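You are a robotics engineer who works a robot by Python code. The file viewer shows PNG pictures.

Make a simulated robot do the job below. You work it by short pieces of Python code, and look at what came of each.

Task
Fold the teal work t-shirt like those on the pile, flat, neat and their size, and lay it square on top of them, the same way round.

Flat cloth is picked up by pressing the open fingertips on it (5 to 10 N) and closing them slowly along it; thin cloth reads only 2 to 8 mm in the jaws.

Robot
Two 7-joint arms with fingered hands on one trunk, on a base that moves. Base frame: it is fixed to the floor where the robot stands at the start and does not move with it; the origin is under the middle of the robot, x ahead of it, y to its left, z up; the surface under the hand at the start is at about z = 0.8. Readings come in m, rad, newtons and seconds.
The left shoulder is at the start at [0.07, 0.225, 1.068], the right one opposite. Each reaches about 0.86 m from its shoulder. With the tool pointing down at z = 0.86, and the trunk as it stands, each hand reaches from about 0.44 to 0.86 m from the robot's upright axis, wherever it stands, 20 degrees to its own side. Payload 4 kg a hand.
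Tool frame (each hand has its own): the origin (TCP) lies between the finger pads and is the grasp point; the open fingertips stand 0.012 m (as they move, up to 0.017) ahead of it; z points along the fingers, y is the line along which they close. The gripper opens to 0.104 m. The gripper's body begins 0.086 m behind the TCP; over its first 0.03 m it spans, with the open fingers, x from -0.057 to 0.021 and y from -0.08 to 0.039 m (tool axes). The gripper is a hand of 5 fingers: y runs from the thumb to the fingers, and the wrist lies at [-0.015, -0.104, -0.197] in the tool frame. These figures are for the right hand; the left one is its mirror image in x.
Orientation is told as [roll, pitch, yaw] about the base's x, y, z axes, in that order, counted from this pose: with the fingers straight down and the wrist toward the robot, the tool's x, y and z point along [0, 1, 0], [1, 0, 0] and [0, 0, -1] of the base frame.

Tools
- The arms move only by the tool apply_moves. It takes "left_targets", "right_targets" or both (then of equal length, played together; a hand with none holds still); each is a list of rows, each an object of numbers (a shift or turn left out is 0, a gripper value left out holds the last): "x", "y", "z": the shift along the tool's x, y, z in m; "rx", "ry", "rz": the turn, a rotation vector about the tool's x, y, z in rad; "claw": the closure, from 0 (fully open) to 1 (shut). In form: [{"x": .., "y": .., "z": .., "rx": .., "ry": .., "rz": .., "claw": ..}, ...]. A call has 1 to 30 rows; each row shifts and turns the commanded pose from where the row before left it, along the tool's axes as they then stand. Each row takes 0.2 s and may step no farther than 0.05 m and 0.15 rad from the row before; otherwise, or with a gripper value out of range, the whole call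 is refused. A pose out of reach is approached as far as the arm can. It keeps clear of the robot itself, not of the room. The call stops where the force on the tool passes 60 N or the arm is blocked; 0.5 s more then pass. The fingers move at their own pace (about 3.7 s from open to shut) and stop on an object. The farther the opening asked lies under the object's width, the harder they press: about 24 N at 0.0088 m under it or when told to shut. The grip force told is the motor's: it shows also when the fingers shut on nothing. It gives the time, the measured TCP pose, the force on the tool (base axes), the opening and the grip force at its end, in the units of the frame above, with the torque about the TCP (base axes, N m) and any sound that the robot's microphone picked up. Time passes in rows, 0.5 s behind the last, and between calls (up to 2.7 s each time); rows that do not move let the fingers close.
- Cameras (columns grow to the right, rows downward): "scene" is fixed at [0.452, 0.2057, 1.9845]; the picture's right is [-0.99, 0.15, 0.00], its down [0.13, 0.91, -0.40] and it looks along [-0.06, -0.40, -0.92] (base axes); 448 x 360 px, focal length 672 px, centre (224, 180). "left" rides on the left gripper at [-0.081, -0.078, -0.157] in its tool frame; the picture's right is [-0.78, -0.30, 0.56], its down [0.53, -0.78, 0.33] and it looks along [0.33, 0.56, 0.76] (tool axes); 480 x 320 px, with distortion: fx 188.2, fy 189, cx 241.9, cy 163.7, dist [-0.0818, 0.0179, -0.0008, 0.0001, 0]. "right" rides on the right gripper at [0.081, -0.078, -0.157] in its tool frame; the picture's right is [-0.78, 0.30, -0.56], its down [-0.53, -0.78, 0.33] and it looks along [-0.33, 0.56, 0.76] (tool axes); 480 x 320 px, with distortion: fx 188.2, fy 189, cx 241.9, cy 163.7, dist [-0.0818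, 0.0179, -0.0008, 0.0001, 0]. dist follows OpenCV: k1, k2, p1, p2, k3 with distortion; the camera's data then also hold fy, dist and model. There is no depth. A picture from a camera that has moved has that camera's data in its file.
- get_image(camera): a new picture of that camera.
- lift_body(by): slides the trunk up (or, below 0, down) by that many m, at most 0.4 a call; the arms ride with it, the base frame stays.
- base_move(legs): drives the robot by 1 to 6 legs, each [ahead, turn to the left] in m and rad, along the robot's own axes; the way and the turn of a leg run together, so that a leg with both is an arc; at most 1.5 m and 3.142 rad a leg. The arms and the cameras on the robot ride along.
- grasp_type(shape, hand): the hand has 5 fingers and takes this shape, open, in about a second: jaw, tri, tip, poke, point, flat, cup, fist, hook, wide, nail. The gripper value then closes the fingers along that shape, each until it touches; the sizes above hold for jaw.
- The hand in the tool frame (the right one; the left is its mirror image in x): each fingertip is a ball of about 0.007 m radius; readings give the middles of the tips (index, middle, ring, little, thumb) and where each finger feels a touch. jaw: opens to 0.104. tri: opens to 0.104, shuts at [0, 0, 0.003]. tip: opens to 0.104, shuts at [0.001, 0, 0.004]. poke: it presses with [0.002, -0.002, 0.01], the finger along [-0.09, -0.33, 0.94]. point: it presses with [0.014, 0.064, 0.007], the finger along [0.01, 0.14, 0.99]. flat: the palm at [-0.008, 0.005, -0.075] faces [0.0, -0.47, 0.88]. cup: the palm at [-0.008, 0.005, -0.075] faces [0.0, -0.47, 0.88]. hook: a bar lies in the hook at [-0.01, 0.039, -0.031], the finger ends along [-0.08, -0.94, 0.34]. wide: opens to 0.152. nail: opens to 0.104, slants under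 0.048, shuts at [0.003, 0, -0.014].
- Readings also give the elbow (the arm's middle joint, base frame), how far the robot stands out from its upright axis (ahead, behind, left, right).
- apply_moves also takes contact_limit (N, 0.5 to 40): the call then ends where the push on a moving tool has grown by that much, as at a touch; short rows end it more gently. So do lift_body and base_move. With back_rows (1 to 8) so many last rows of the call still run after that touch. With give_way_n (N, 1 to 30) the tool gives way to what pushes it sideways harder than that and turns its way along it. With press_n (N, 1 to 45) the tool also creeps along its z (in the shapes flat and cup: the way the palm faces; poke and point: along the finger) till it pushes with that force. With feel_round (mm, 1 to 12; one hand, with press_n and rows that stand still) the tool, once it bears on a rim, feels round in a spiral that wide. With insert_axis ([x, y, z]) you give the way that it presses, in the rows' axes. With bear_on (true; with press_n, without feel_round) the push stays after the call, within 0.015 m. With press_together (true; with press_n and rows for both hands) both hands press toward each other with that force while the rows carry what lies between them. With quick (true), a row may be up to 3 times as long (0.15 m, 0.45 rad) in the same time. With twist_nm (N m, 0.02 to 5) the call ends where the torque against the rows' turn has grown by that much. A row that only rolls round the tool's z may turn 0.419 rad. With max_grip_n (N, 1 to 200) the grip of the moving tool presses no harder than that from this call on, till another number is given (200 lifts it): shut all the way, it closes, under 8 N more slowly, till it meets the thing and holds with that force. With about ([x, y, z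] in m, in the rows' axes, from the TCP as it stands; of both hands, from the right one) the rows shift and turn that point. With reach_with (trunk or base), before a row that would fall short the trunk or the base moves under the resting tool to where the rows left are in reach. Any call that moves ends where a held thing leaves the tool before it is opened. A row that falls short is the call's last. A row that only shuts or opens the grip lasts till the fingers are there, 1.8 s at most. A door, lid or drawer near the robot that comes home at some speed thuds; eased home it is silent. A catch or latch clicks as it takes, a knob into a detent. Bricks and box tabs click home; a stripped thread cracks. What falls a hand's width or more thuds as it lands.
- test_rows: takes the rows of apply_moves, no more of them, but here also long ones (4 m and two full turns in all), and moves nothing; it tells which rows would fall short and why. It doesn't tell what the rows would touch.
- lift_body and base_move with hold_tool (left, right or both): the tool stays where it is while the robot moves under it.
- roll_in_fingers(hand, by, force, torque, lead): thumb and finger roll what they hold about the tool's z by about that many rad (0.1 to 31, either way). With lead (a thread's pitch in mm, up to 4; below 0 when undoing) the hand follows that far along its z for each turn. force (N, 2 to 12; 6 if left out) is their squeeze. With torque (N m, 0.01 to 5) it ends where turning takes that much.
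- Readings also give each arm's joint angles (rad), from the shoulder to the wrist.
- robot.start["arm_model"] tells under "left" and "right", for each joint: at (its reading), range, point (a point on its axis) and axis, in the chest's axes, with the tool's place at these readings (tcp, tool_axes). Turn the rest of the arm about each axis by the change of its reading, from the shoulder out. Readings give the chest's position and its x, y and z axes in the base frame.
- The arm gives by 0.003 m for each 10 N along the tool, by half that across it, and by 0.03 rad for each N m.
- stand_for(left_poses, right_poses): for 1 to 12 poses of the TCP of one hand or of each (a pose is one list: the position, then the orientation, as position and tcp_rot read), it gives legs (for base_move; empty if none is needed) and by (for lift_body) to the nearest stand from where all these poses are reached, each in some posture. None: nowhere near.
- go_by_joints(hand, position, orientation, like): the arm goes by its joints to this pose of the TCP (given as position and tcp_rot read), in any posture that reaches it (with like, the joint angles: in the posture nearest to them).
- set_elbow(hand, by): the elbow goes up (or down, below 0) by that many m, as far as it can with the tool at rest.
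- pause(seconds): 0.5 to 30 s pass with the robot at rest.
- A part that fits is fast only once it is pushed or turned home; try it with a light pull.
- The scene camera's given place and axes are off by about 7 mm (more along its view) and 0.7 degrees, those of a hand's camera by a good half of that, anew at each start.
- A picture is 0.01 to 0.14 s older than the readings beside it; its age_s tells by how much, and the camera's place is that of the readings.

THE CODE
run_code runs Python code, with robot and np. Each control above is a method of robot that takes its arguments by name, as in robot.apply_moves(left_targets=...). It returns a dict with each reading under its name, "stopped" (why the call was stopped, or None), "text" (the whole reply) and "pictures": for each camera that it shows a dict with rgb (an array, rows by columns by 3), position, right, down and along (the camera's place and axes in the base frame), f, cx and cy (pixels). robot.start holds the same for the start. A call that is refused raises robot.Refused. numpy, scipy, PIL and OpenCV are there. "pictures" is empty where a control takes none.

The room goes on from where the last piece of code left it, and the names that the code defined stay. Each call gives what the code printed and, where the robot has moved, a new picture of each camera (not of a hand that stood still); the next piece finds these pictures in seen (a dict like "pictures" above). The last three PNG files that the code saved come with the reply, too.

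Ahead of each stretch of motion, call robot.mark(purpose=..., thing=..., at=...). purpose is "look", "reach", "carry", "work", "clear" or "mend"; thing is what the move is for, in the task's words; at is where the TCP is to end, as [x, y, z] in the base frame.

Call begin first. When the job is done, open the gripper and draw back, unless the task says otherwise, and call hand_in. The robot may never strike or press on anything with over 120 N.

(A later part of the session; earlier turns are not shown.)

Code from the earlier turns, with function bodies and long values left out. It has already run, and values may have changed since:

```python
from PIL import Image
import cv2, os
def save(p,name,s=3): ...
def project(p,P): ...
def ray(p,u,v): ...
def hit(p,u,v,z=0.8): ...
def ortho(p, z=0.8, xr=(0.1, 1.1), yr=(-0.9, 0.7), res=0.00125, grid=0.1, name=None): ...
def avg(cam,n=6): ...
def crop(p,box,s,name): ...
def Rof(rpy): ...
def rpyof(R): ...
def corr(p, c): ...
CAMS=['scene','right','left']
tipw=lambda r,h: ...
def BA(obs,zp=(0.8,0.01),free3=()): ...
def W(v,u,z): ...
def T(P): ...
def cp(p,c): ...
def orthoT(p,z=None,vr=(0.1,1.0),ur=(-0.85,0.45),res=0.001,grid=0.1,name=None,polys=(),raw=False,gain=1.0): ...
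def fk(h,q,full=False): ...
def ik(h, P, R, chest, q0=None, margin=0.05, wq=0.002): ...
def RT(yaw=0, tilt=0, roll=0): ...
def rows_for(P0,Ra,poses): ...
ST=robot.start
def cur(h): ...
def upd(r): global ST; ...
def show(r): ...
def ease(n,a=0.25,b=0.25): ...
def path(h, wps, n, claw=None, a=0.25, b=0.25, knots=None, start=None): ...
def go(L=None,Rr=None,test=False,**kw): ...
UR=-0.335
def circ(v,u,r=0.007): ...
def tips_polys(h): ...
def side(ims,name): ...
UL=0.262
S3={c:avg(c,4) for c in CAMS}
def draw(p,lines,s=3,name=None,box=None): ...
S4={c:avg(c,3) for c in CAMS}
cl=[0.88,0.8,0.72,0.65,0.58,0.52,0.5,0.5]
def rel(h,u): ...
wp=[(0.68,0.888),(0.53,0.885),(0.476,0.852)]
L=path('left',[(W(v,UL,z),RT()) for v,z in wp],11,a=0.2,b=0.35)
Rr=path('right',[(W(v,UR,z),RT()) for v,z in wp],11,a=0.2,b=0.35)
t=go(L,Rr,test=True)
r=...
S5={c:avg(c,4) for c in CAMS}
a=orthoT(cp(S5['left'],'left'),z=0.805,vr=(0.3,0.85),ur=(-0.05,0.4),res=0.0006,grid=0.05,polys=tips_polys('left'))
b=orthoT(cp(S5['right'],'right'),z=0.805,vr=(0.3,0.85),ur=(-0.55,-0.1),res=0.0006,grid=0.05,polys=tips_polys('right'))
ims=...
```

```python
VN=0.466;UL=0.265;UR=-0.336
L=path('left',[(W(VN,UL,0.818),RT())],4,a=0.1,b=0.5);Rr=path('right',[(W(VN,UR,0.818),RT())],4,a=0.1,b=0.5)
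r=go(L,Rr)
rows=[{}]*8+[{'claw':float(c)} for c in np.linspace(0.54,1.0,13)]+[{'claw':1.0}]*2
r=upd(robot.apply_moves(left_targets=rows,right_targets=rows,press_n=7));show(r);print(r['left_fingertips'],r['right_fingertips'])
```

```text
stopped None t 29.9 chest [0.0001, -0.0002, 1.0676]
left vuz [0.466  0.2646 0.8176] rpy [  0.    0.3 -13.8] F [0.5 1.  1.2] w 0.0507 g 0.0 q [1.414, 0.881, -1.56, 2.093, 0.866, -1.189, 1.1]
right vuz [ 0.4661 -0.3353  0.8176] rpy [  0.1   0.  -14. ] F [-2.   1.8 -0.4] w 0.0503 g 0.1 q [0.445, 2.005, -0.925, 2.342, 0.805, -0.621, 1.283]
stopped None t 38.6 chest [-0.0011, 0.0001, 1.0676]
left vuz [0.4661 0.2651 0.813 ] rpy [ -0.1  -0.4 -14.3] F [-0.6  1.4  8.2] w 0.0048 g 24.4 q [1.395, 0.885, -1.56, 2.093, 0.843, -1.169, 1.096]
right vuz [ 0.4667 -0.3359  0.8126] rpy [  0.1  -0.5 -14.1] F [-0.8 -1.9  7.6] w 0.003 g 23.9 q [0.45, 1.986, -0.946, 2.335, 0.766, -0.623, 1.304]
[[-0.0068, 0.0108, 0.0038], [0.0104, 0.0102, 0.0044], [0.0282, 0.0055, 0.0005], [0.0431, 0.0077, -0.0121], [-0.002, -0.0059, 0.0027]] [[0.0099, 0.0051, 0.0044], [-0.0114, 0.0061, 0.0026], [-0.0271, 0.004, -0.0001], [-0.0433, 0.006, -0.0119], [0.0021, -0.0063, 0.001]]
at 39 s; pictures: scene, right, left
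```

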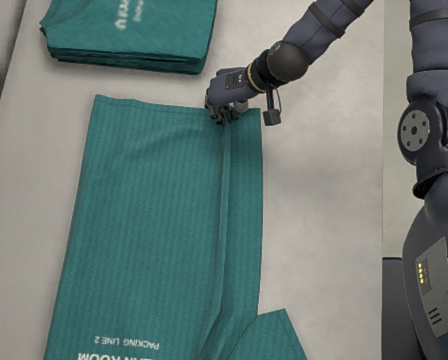

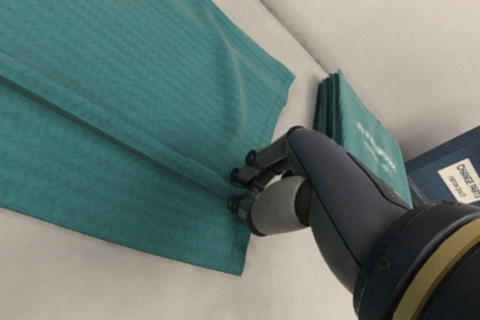

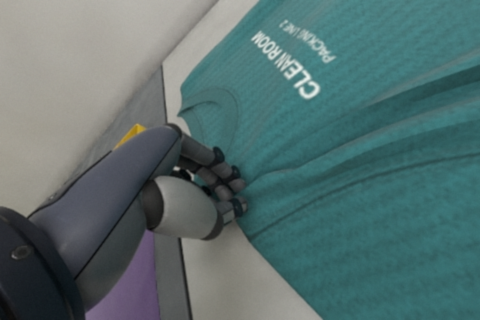

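```python
S6={c:avg(c,4) for c in CAMS};ST6=ST
orthoT(cp(S6['scene'],'scene'),z=0.808,vr=(0.25,0.95),ur=(-0.65,0.2),res=0.0007,grid=0.05,name='t2.png',gain=1.2)
def br(im,g=1.4): return Image.fromarray(np.clip(np.asarray(im)*g,0,255).astype(np.uint8))
side([br(crop(S6['left'],(150,100,330,280),4,'x.png')),br(crop(S6['right'],(150,100,330,280),4,'x.png'))],'t1.png')
os.remove('x.png')
```

```text
at 40 s; pictures: t2.png, t1.png
```

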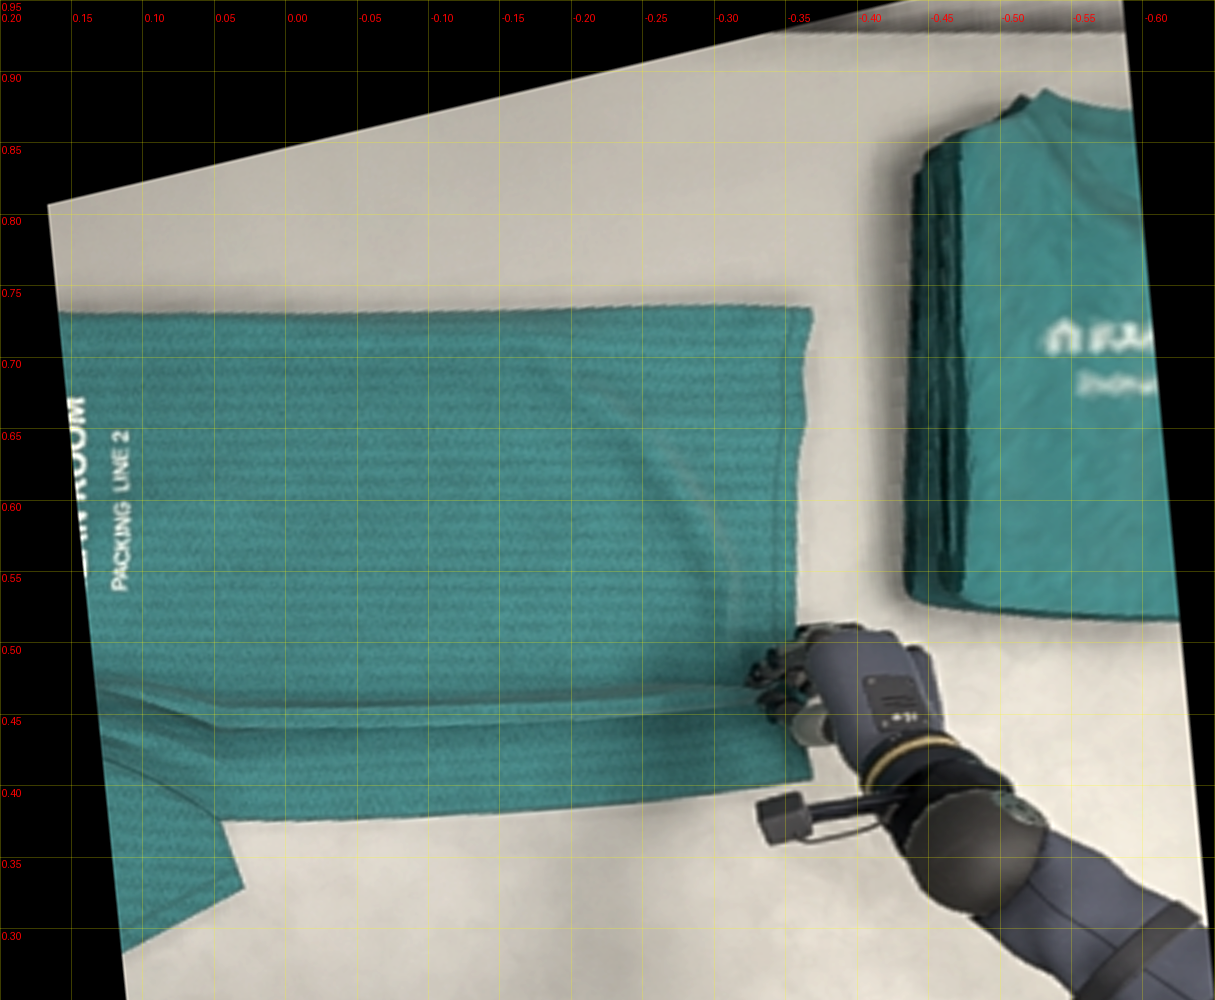

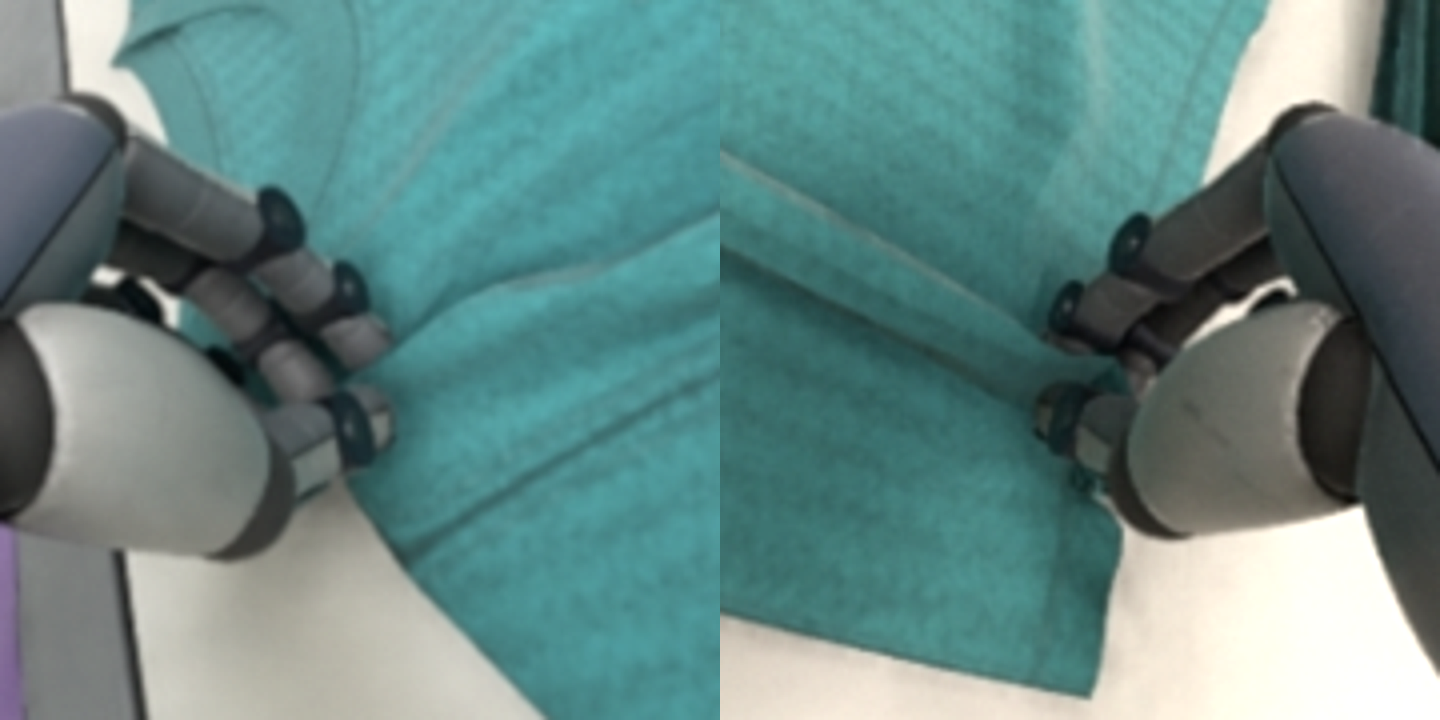

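```python
robot.mark(purpose='work',thing='teal work t-shirt: fold near side and sleeve under',at=W(0.465,UR,0.828).tolist())
wp=[(0.477,0.842),(0.54,0.92)]
L=path('left',[(W(v,UL+0.001,z),RT()) for v,z in wp],9,a=0.4,b=0.2)
Rr=path('right',[(W(v,UR-0.001,z),RT()) for v,z in wp],9,a=0.4,b=0.2)
r=go(L,Rr)
```

```text
stopped None t 42.4 chest [0.0001, -0.0001, 1.0678]
left vuz [0.5408 0.2657 0.9151] rpy [ -0.2   0.4 -13.7] F [-1.7  1.7 -0.2] w 0.0037 g 23.5 q [1.59, 0.724, -1.456, 1.803, 1.131, -1.267, 0.89]
right vuz [ 0.5404 -0.3369  0.9163] rpy [  0.1   0.5 -14. ] F [-0.6  0.9 -0.6] w 0.0 g 24.2 q [0.262, 2.021, -0.412, 2.105, 1.412, -0.761, 0.846]
at 42 s; pictures: scene, right, left
```

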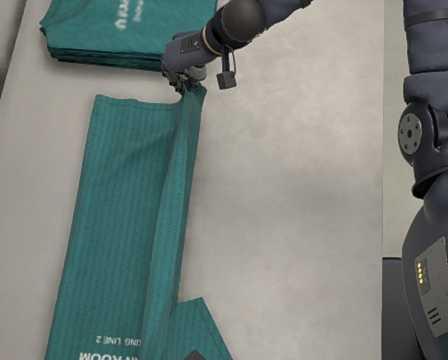

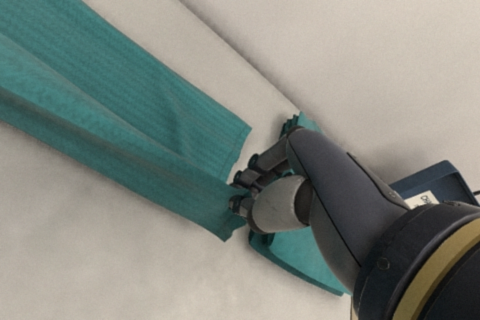

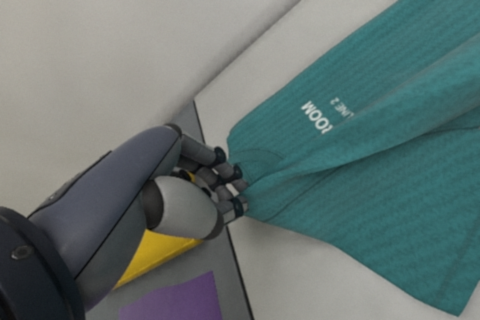

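```python
wp=[(0.615,1.0),(0.69,1.058)]
L=path('left',[(W(v,UL+0.002,z),RT()) for v,z in wp],14,a=0.25,b=0.35)
Rr=path('right',[(W(v,UR-0.002,z),RT()) for v,z in wp],14,a=0.25,b=0.35)
t=go(L,Rr,test=True)
if 'every row is in reach' in t['text']: r=go(L,Rr)
```

```text
every row is in reach
left 
left_targets max step 0.0212 0.002
right_targets max step 0.0211 0.002
stopped None t 46.0 chest [0.0002, -0.0002, 1.0686]
left vuz [0.6899 0.2665 1.0575] rpy [ -0.1   0.  -13.8] F [-2.4  0.3 -1.2] w 0.0037 g 23.5 q [1.794, 0.23, -1.328, 0.82, 1.309, -1.326, 0.356]
right vuz [ 0.6897 -0.3375  1.0573] rpy [  0.1  -0.2 -13.9] F [-2.3  0.7 -0.8] w 0.0 g 24.3 q [-0.424, 2.217, 0.367, 1.374, 1.948, -0.941, 0.372]
at 46 s; pictures: scene, right, left
```

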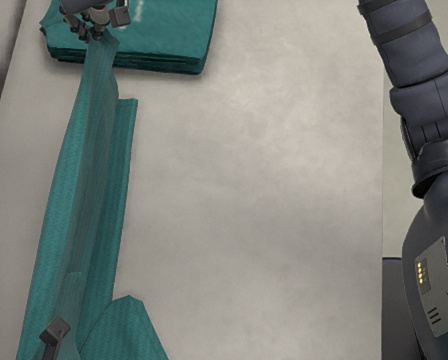

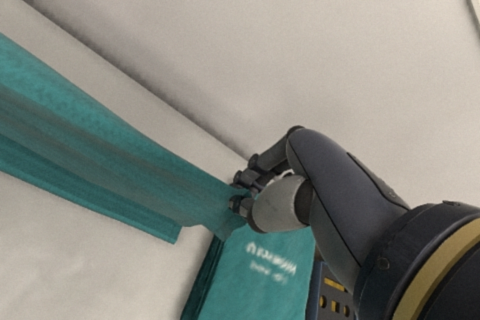

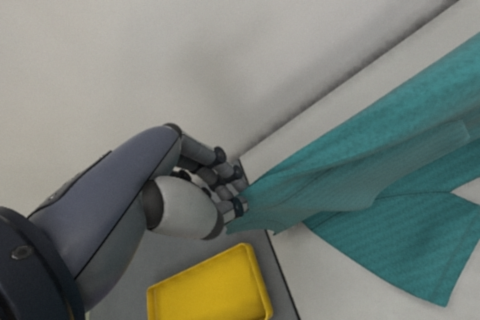

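```python
S7={c:avg(c,4) for c in CAMS};ST7=ST
for c in CAMS: br(draw(cp(S7[c],c),[([(0.69,UL,0.805),(0.69,UR,0.805)],(255,0,0,160))]),1.35).save(f'{c}.png')
```

```text
at 47 s; pictures: scene.png, right.png, left.png
```

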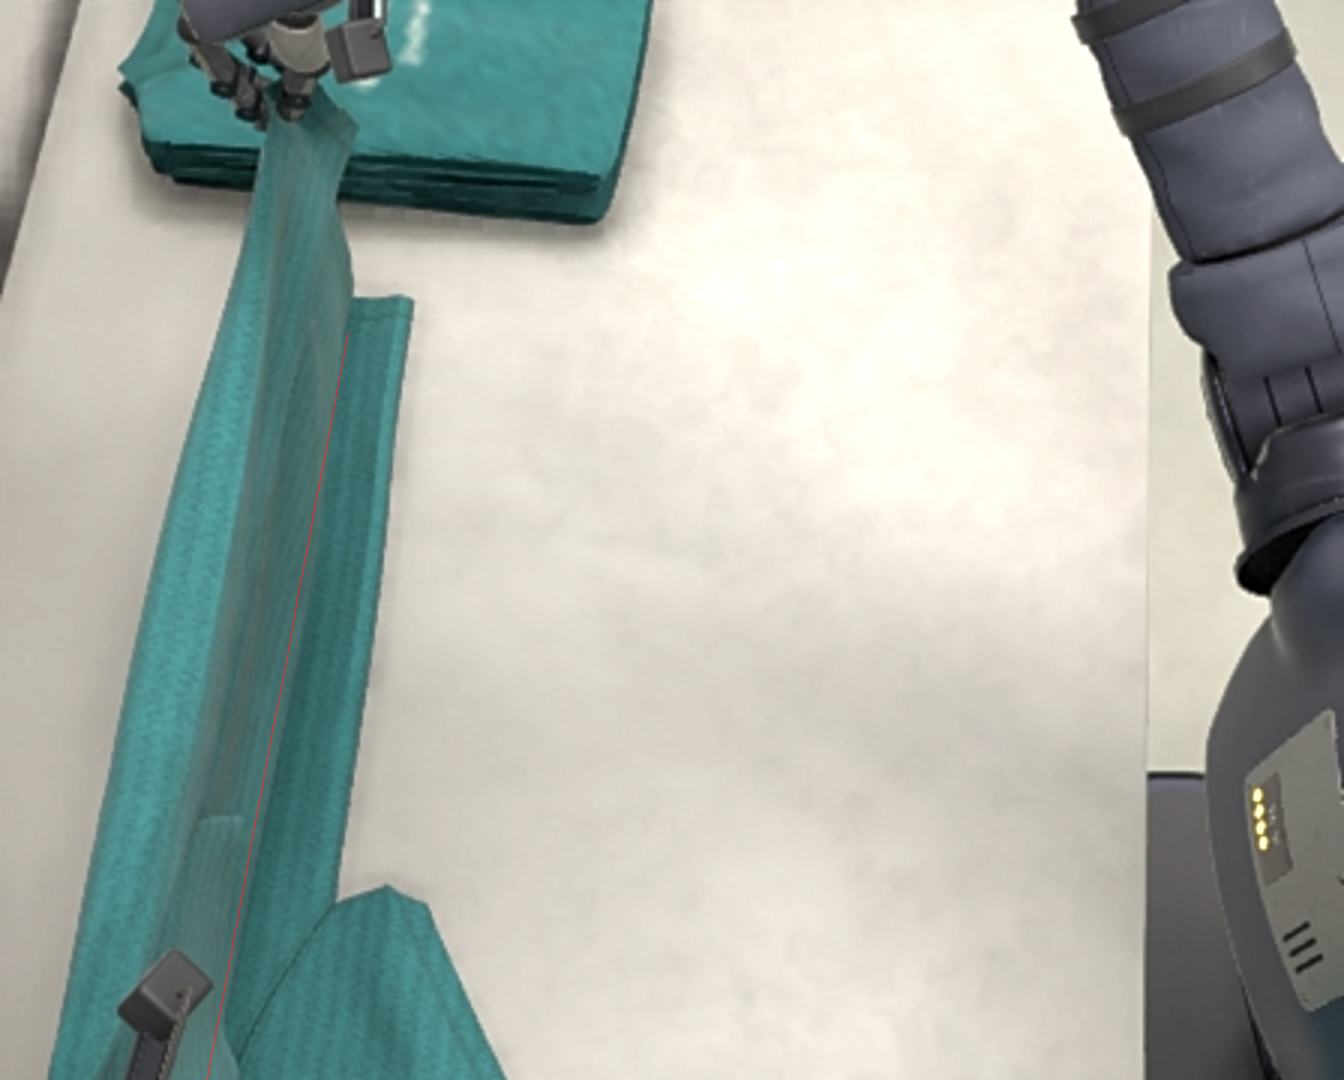

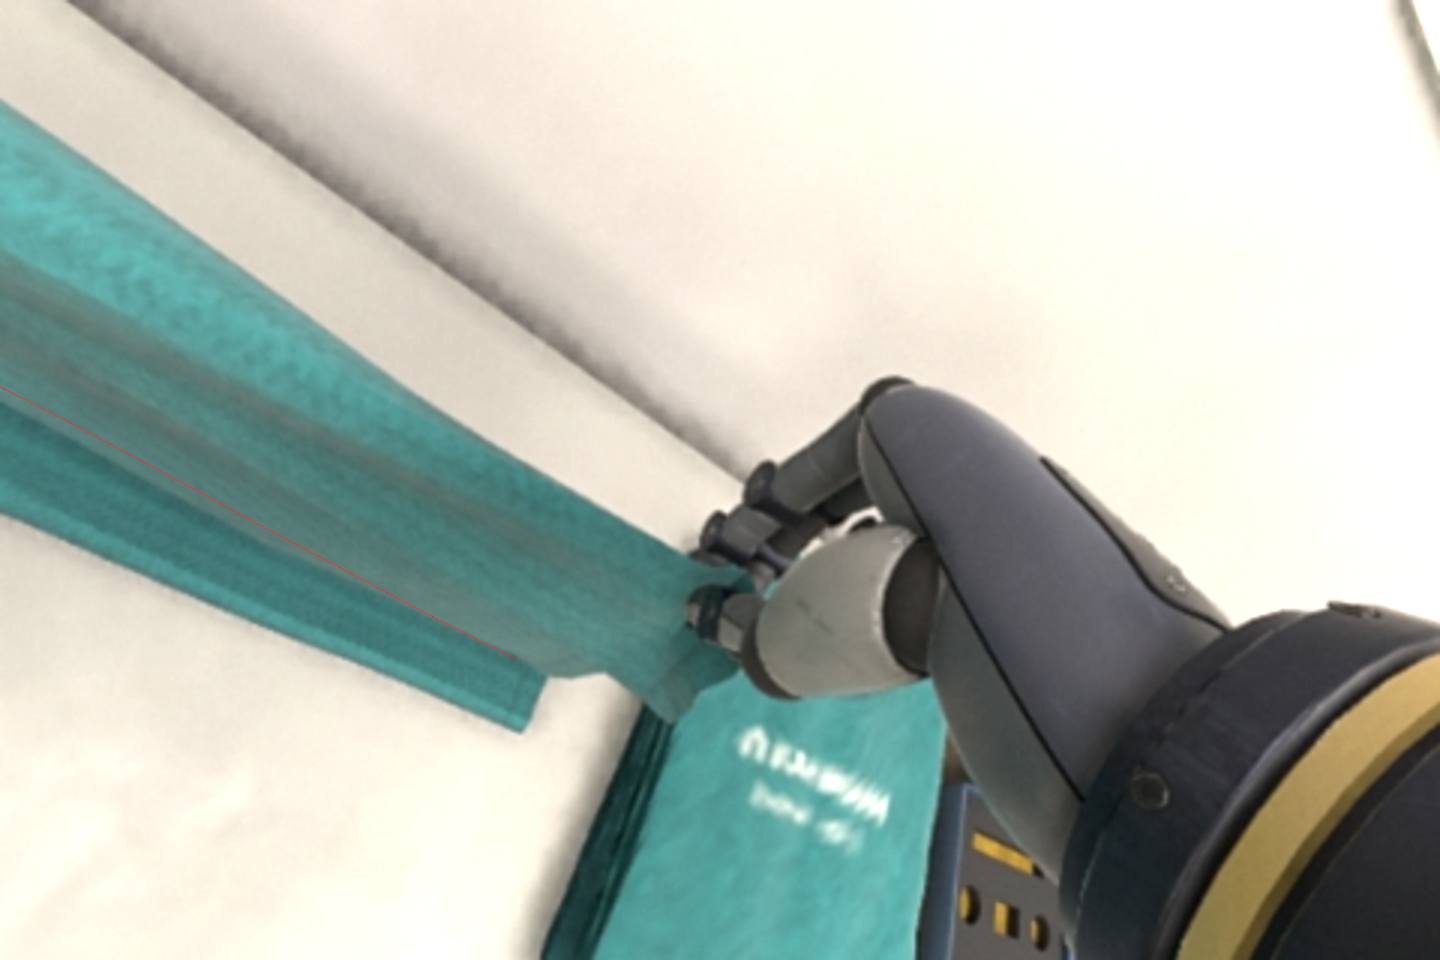

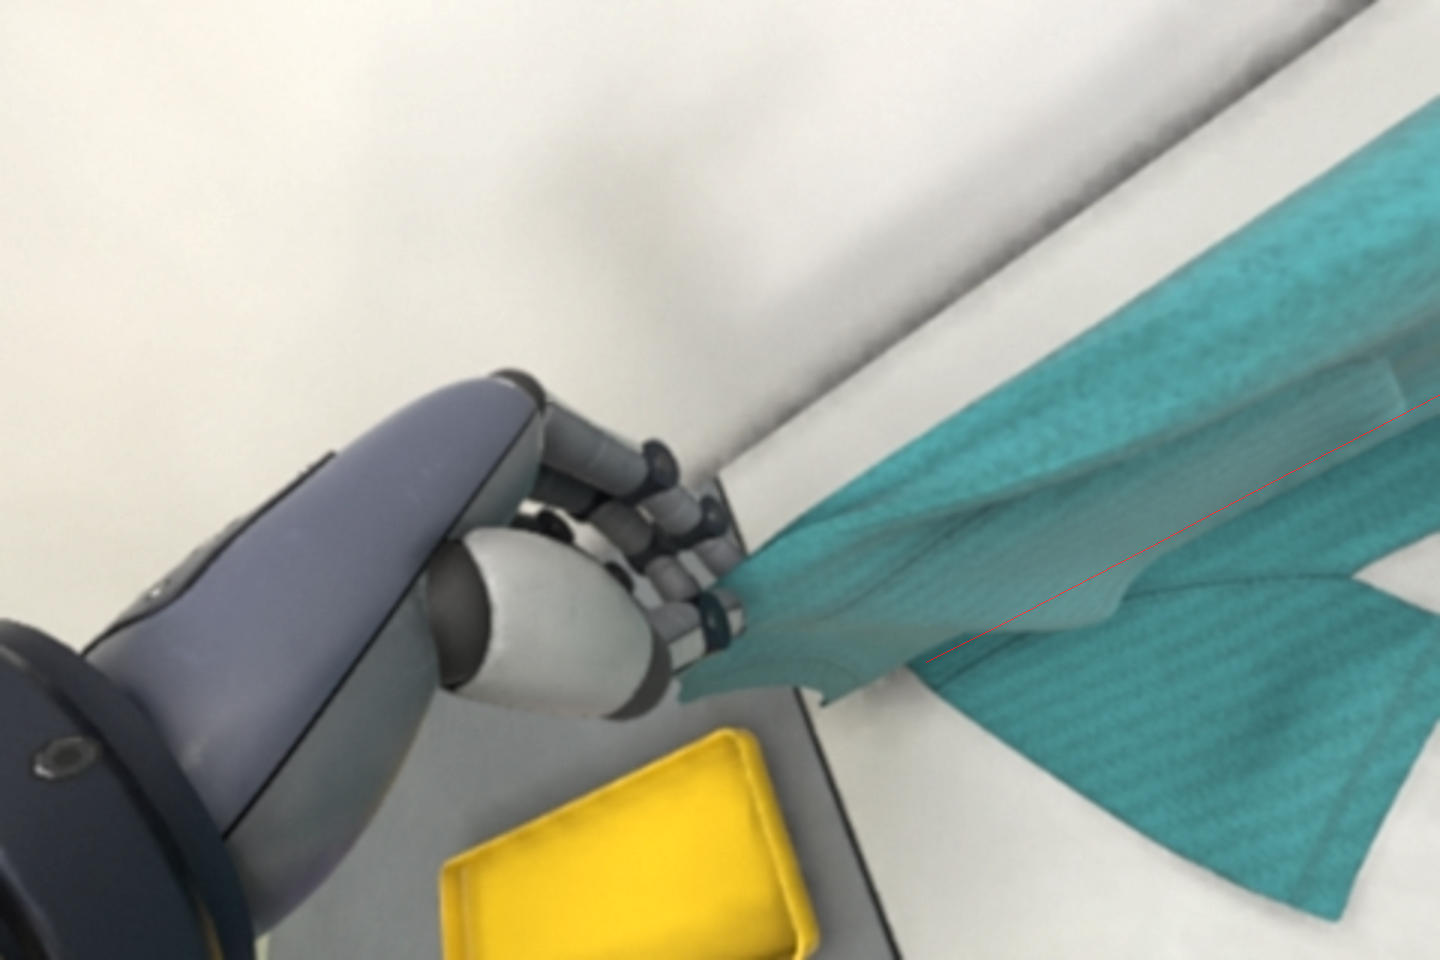

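```python
pl=cp(S7['left'],'left');ps=cp(S7['scene'],'scene');pr=cp(S7['right'],'right')
for z in (0.81,0.82,0.83,0.84,0.85,0.86,0.88,0.9,0.92,0.94):
    P=hit(pl,1108/3,626/3,z);Q=hit(pl,1403/3,408/3,z)
    print(z,'tip',T(P).round(3),(project(ps,P)*3).round(),'low corner',T(Q).round(3),(project(ps,Q)*3).round())
print('far tip',T(hit(pl,1340/3,920/3,0.806)).round(3),'pit',T(hit(pl,1352/3,577/3,0.806)).round(3),'flap hem',T(hit(ps,413/3,298/3,0.806)).round(3),T(hit(ps,337/3,903/3,0.806)).round(3))
print('far bulge',[T(hit(ps,a/3,b/3,z)).round(3) for a,b,z in ((48,1079,0.85),(48,1079,1.0),(150,590,0.85),(150,590,1.0))])
br(crop(S7['left'],(280,130,440,260),8,'l.png'),1.5).save('l.png')
```

```text
0.81 tip [0.661 0.157 0.81 ] [ 255. 1087.] low corner [ 0.692 -0.029  0.81 ] [261. 769.]
0.82 tip [0.659 0.158 0.82 ] [ 253. 1086.] low corner [ 0.69  -0.024  0.82 ] [259. 773.]
0.83 tip [0.658 0.159 0.83 ] [ 252. 1085.] low corner [ 0.688 -0.018  0.83 ] [258. 777.]
0.84 tip [0.657 0.159 0.84 ] [ 250. 1083.] low corner [ 0.686 -0.013  0.84 ] [256. 781.]
0.85 tip [0.656 0.16  0.85 ] [ 248. 1082.] low corner [ 0.684 -0.008  0.85 ] [254. 785.]
0.86 tip [0.655 0.16  0.86 ] [ 247. 1081.] low corner [ 0.682 -0.002  0.86 ] [252. 789.]
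0.88 tip [0.652 0.162 0.88 ] [ 243. 1078.] low corner [0.678 0.008 0.88 ] [249. 798.]
0.9 tip [0.65  0.163 0.9  ] [ 239. 1075.] low corner [0.674 0.019 0.9  ] [245. 807.]
0.92 tip [0.647 0.164 0.92 ] [ 235. 1072.] low corner [0.67 0.03 0.92] [241. 816.]
0.94 tip [0.645 0.166 0.94 ] [ 231. 1069.] low corner [0.666 0.04  0.94 ] [237. 826.]
far tip [0.506 0.147 0.806] pit [0.63  0.045 0.806] flap hem [ 0.651 -0.366  0.806] [0.633 0.047 0.806]
far bulge [array([0.766, 0.169, 0.85 ]), array([0.717, 0.187, 1.   ]), array([ 0.769, -0.123,  0.85 ]), array([ 0.72 , -0.066,  1.   ])]
at 47 s; pictures: l.png
```

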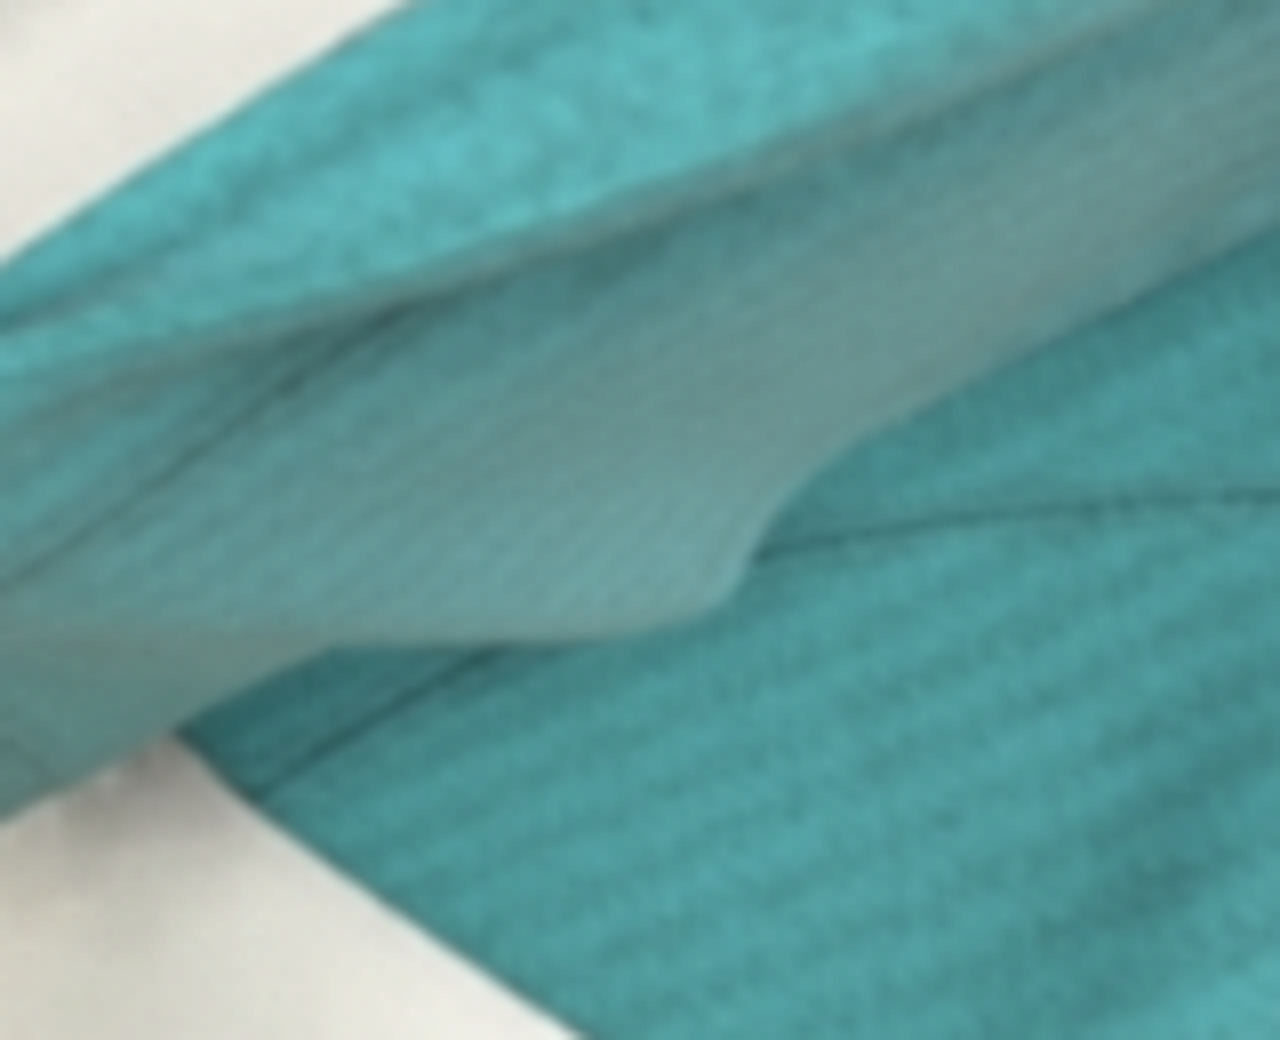

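```python
def twohand(wp,n,a,b,ul,ur,start=(None,None)):
    return (path('left',[(W(v,ul,z),RT()) for v,z in wp],n,a=a,b=b,start=start[0]),path('right',[(W(v,ur,z),RT()) for v,z in wp],n,a=a,b=b,start=start[1]))
L1,R1=twohand([(0.724,1.052)],4,0.3,0.5,UL+0.0015,UR-0.0015)
L2,R2=twohand([(0.685,1.028),(0.615,0.975),(0.54,0.905),(0.487,0.85),(0.466,0.829)],25,0.12,0.25,UL+0.001,UR-0.001,start=(L1[-1][:2],R1[-1][:2]))
t=go(L1+L2,R1+R2,test=True)
if 'every row is in reach' in t['text']: r=go(L1+L2,R1+R2)
```

```text
every row is in reach
left 
left_targets max step 0.0168 0.002
right_targets max step 0.0168 0.002
stopped None t 53.5 chest [0.0002, -0.0001, 1.068]
left vuz [0.4653 0.2683 0.8295] rpy [  0.1  -0.1 -14.2] F [ 0.3 -0.3  0.6] w 0.0037 g 23.4 q [1.421, 0.897, -1.532, 2.103, 0.892, -1.199, 1.07]
right vuz [ 0.4654 -0.3379  0.8294] rpy [ -0.3   0.2 -14.1] F [-1.5  1.3 -0.8] w 0.0 g 24.0 q [0.421, 2.047, -0.883, 2.346, 0.862, -0.604, 1.257]
at 54 s; pictures: scene, right, left
```

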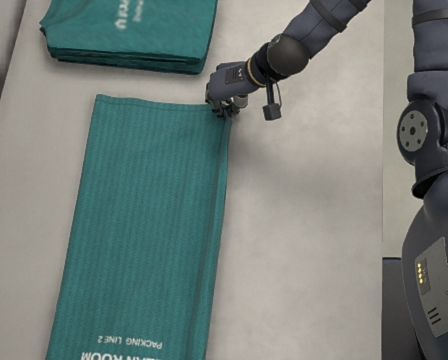

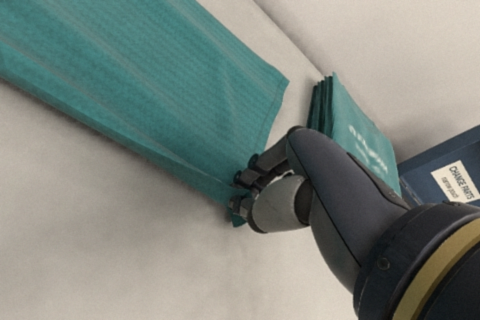

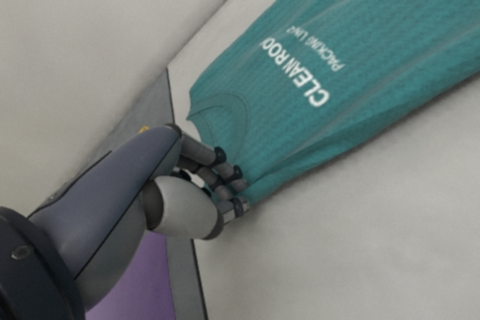

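```python
S8={c:avg(c,4) for c in CAMS};ST8=ST
orthoT(cp(S8['scene'],'scene'),z=0.815,vr=(0.35,0.85),ur=(-0.55,0.2),res=0.0006,grid=0.05,name='t2.png',gain=1.3)
br(draw(S8['left'],[]),1.4).save('l.png');br(draw(S8['right'],[]),1.4).save('r.png')
```

```text
at 54 s; pictures: t2.png, l.png, r.png
```

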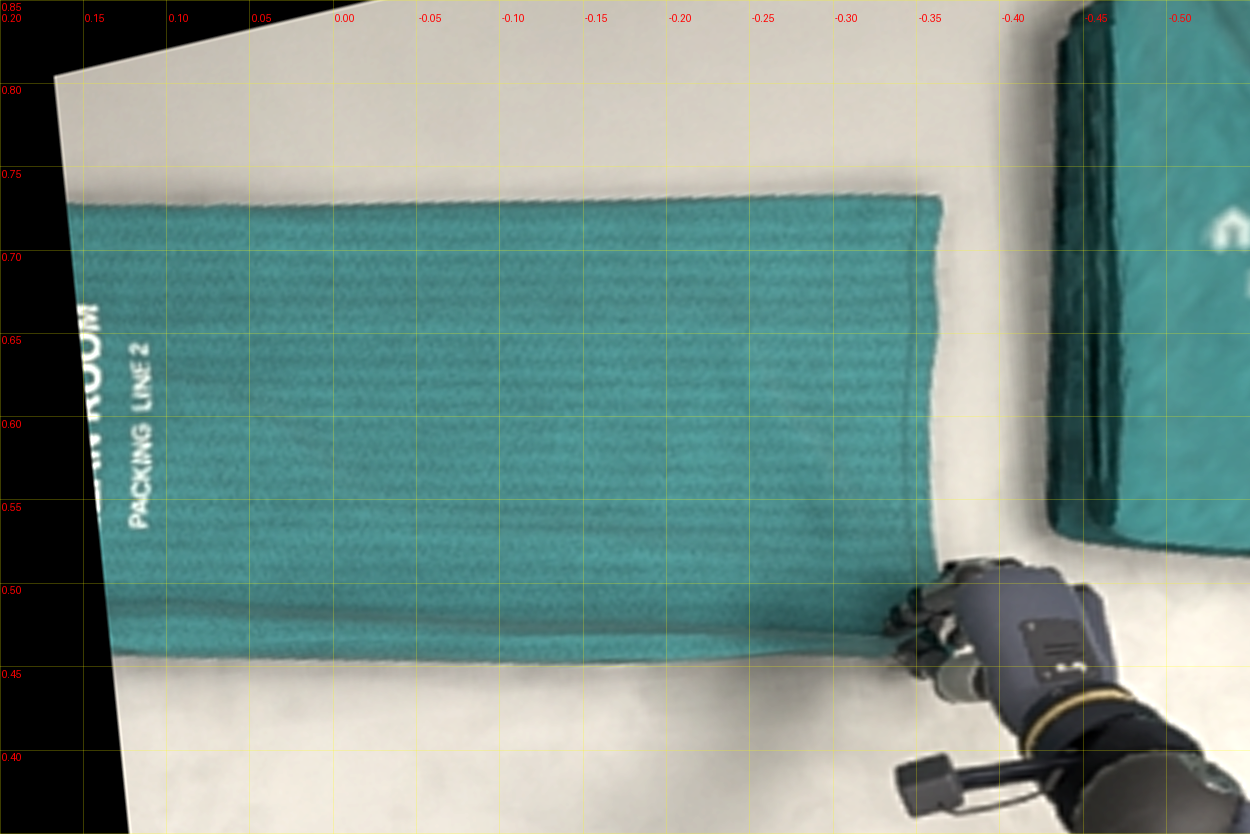

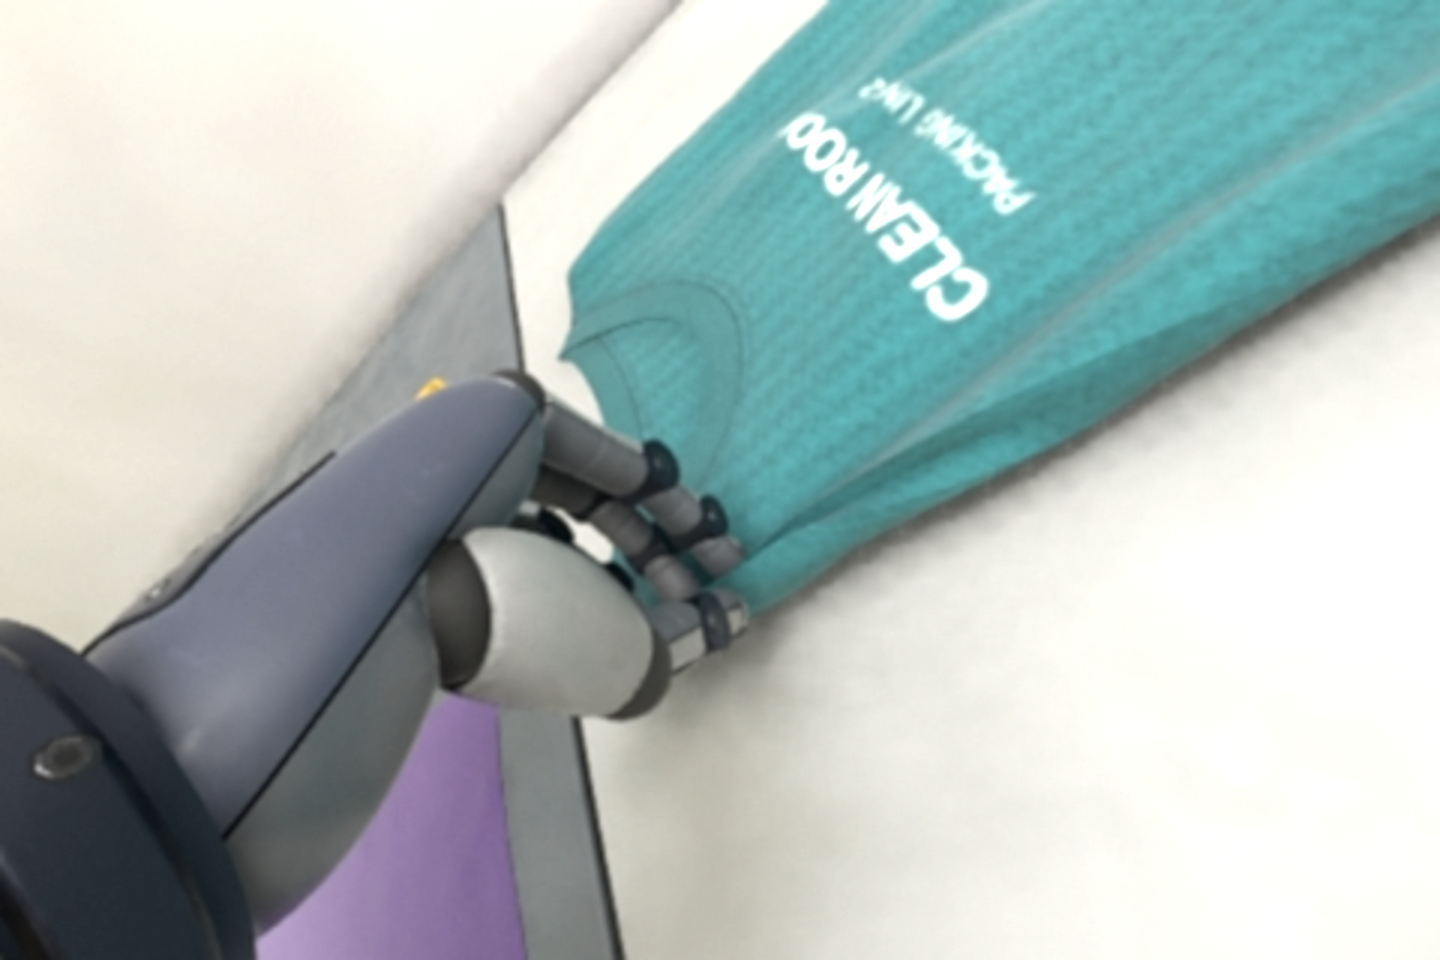

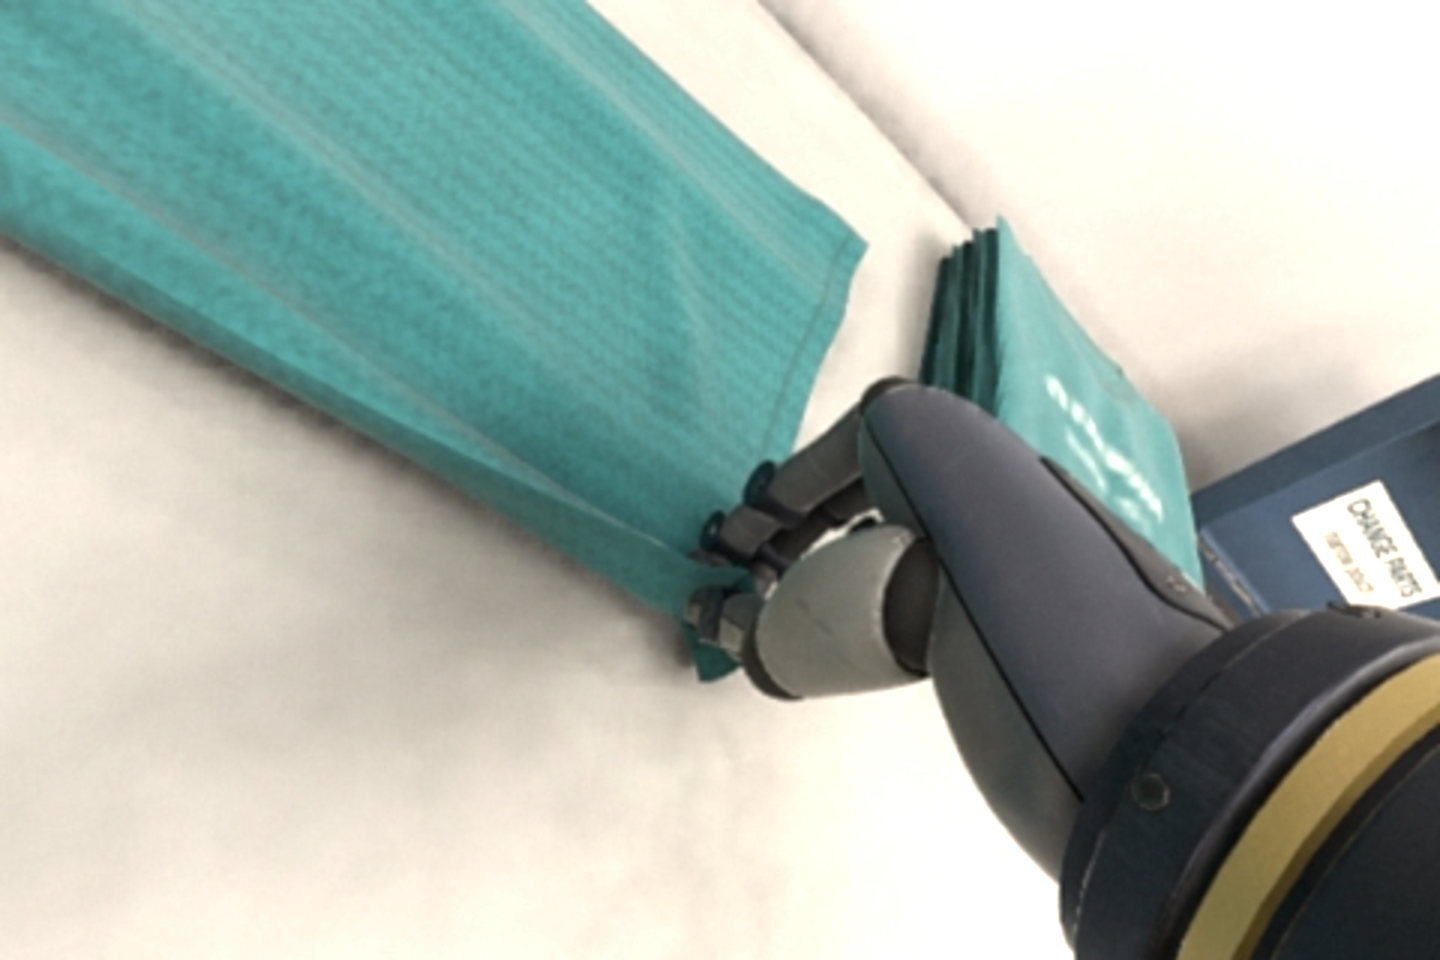

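```python
ims=[orthoT(cp(s[c],c),z=0.81,vr=(0.42,0.80),ur=(0.05,0.2),res=0.0004,grid=0.02,gain=1.3) for s,c in ((S8,'scene'),(S8,'left'),(S5,'scene'),(S5,'left'))]
side(ims,'t1.png')
print(T(cp(S8['left'],'left')['position']),T(cp(S8['scene'],'scene')['position']))
br(crop(S8['left'],(170,0,370,130),7,'l.png'),1.3).save('l.png')
```

```text
[0.38718875 0.18457159 0.97862556] [0.39464727 0.30548708 1.9821338 ]
at 54 s; pictures: t1.png, l.png
```

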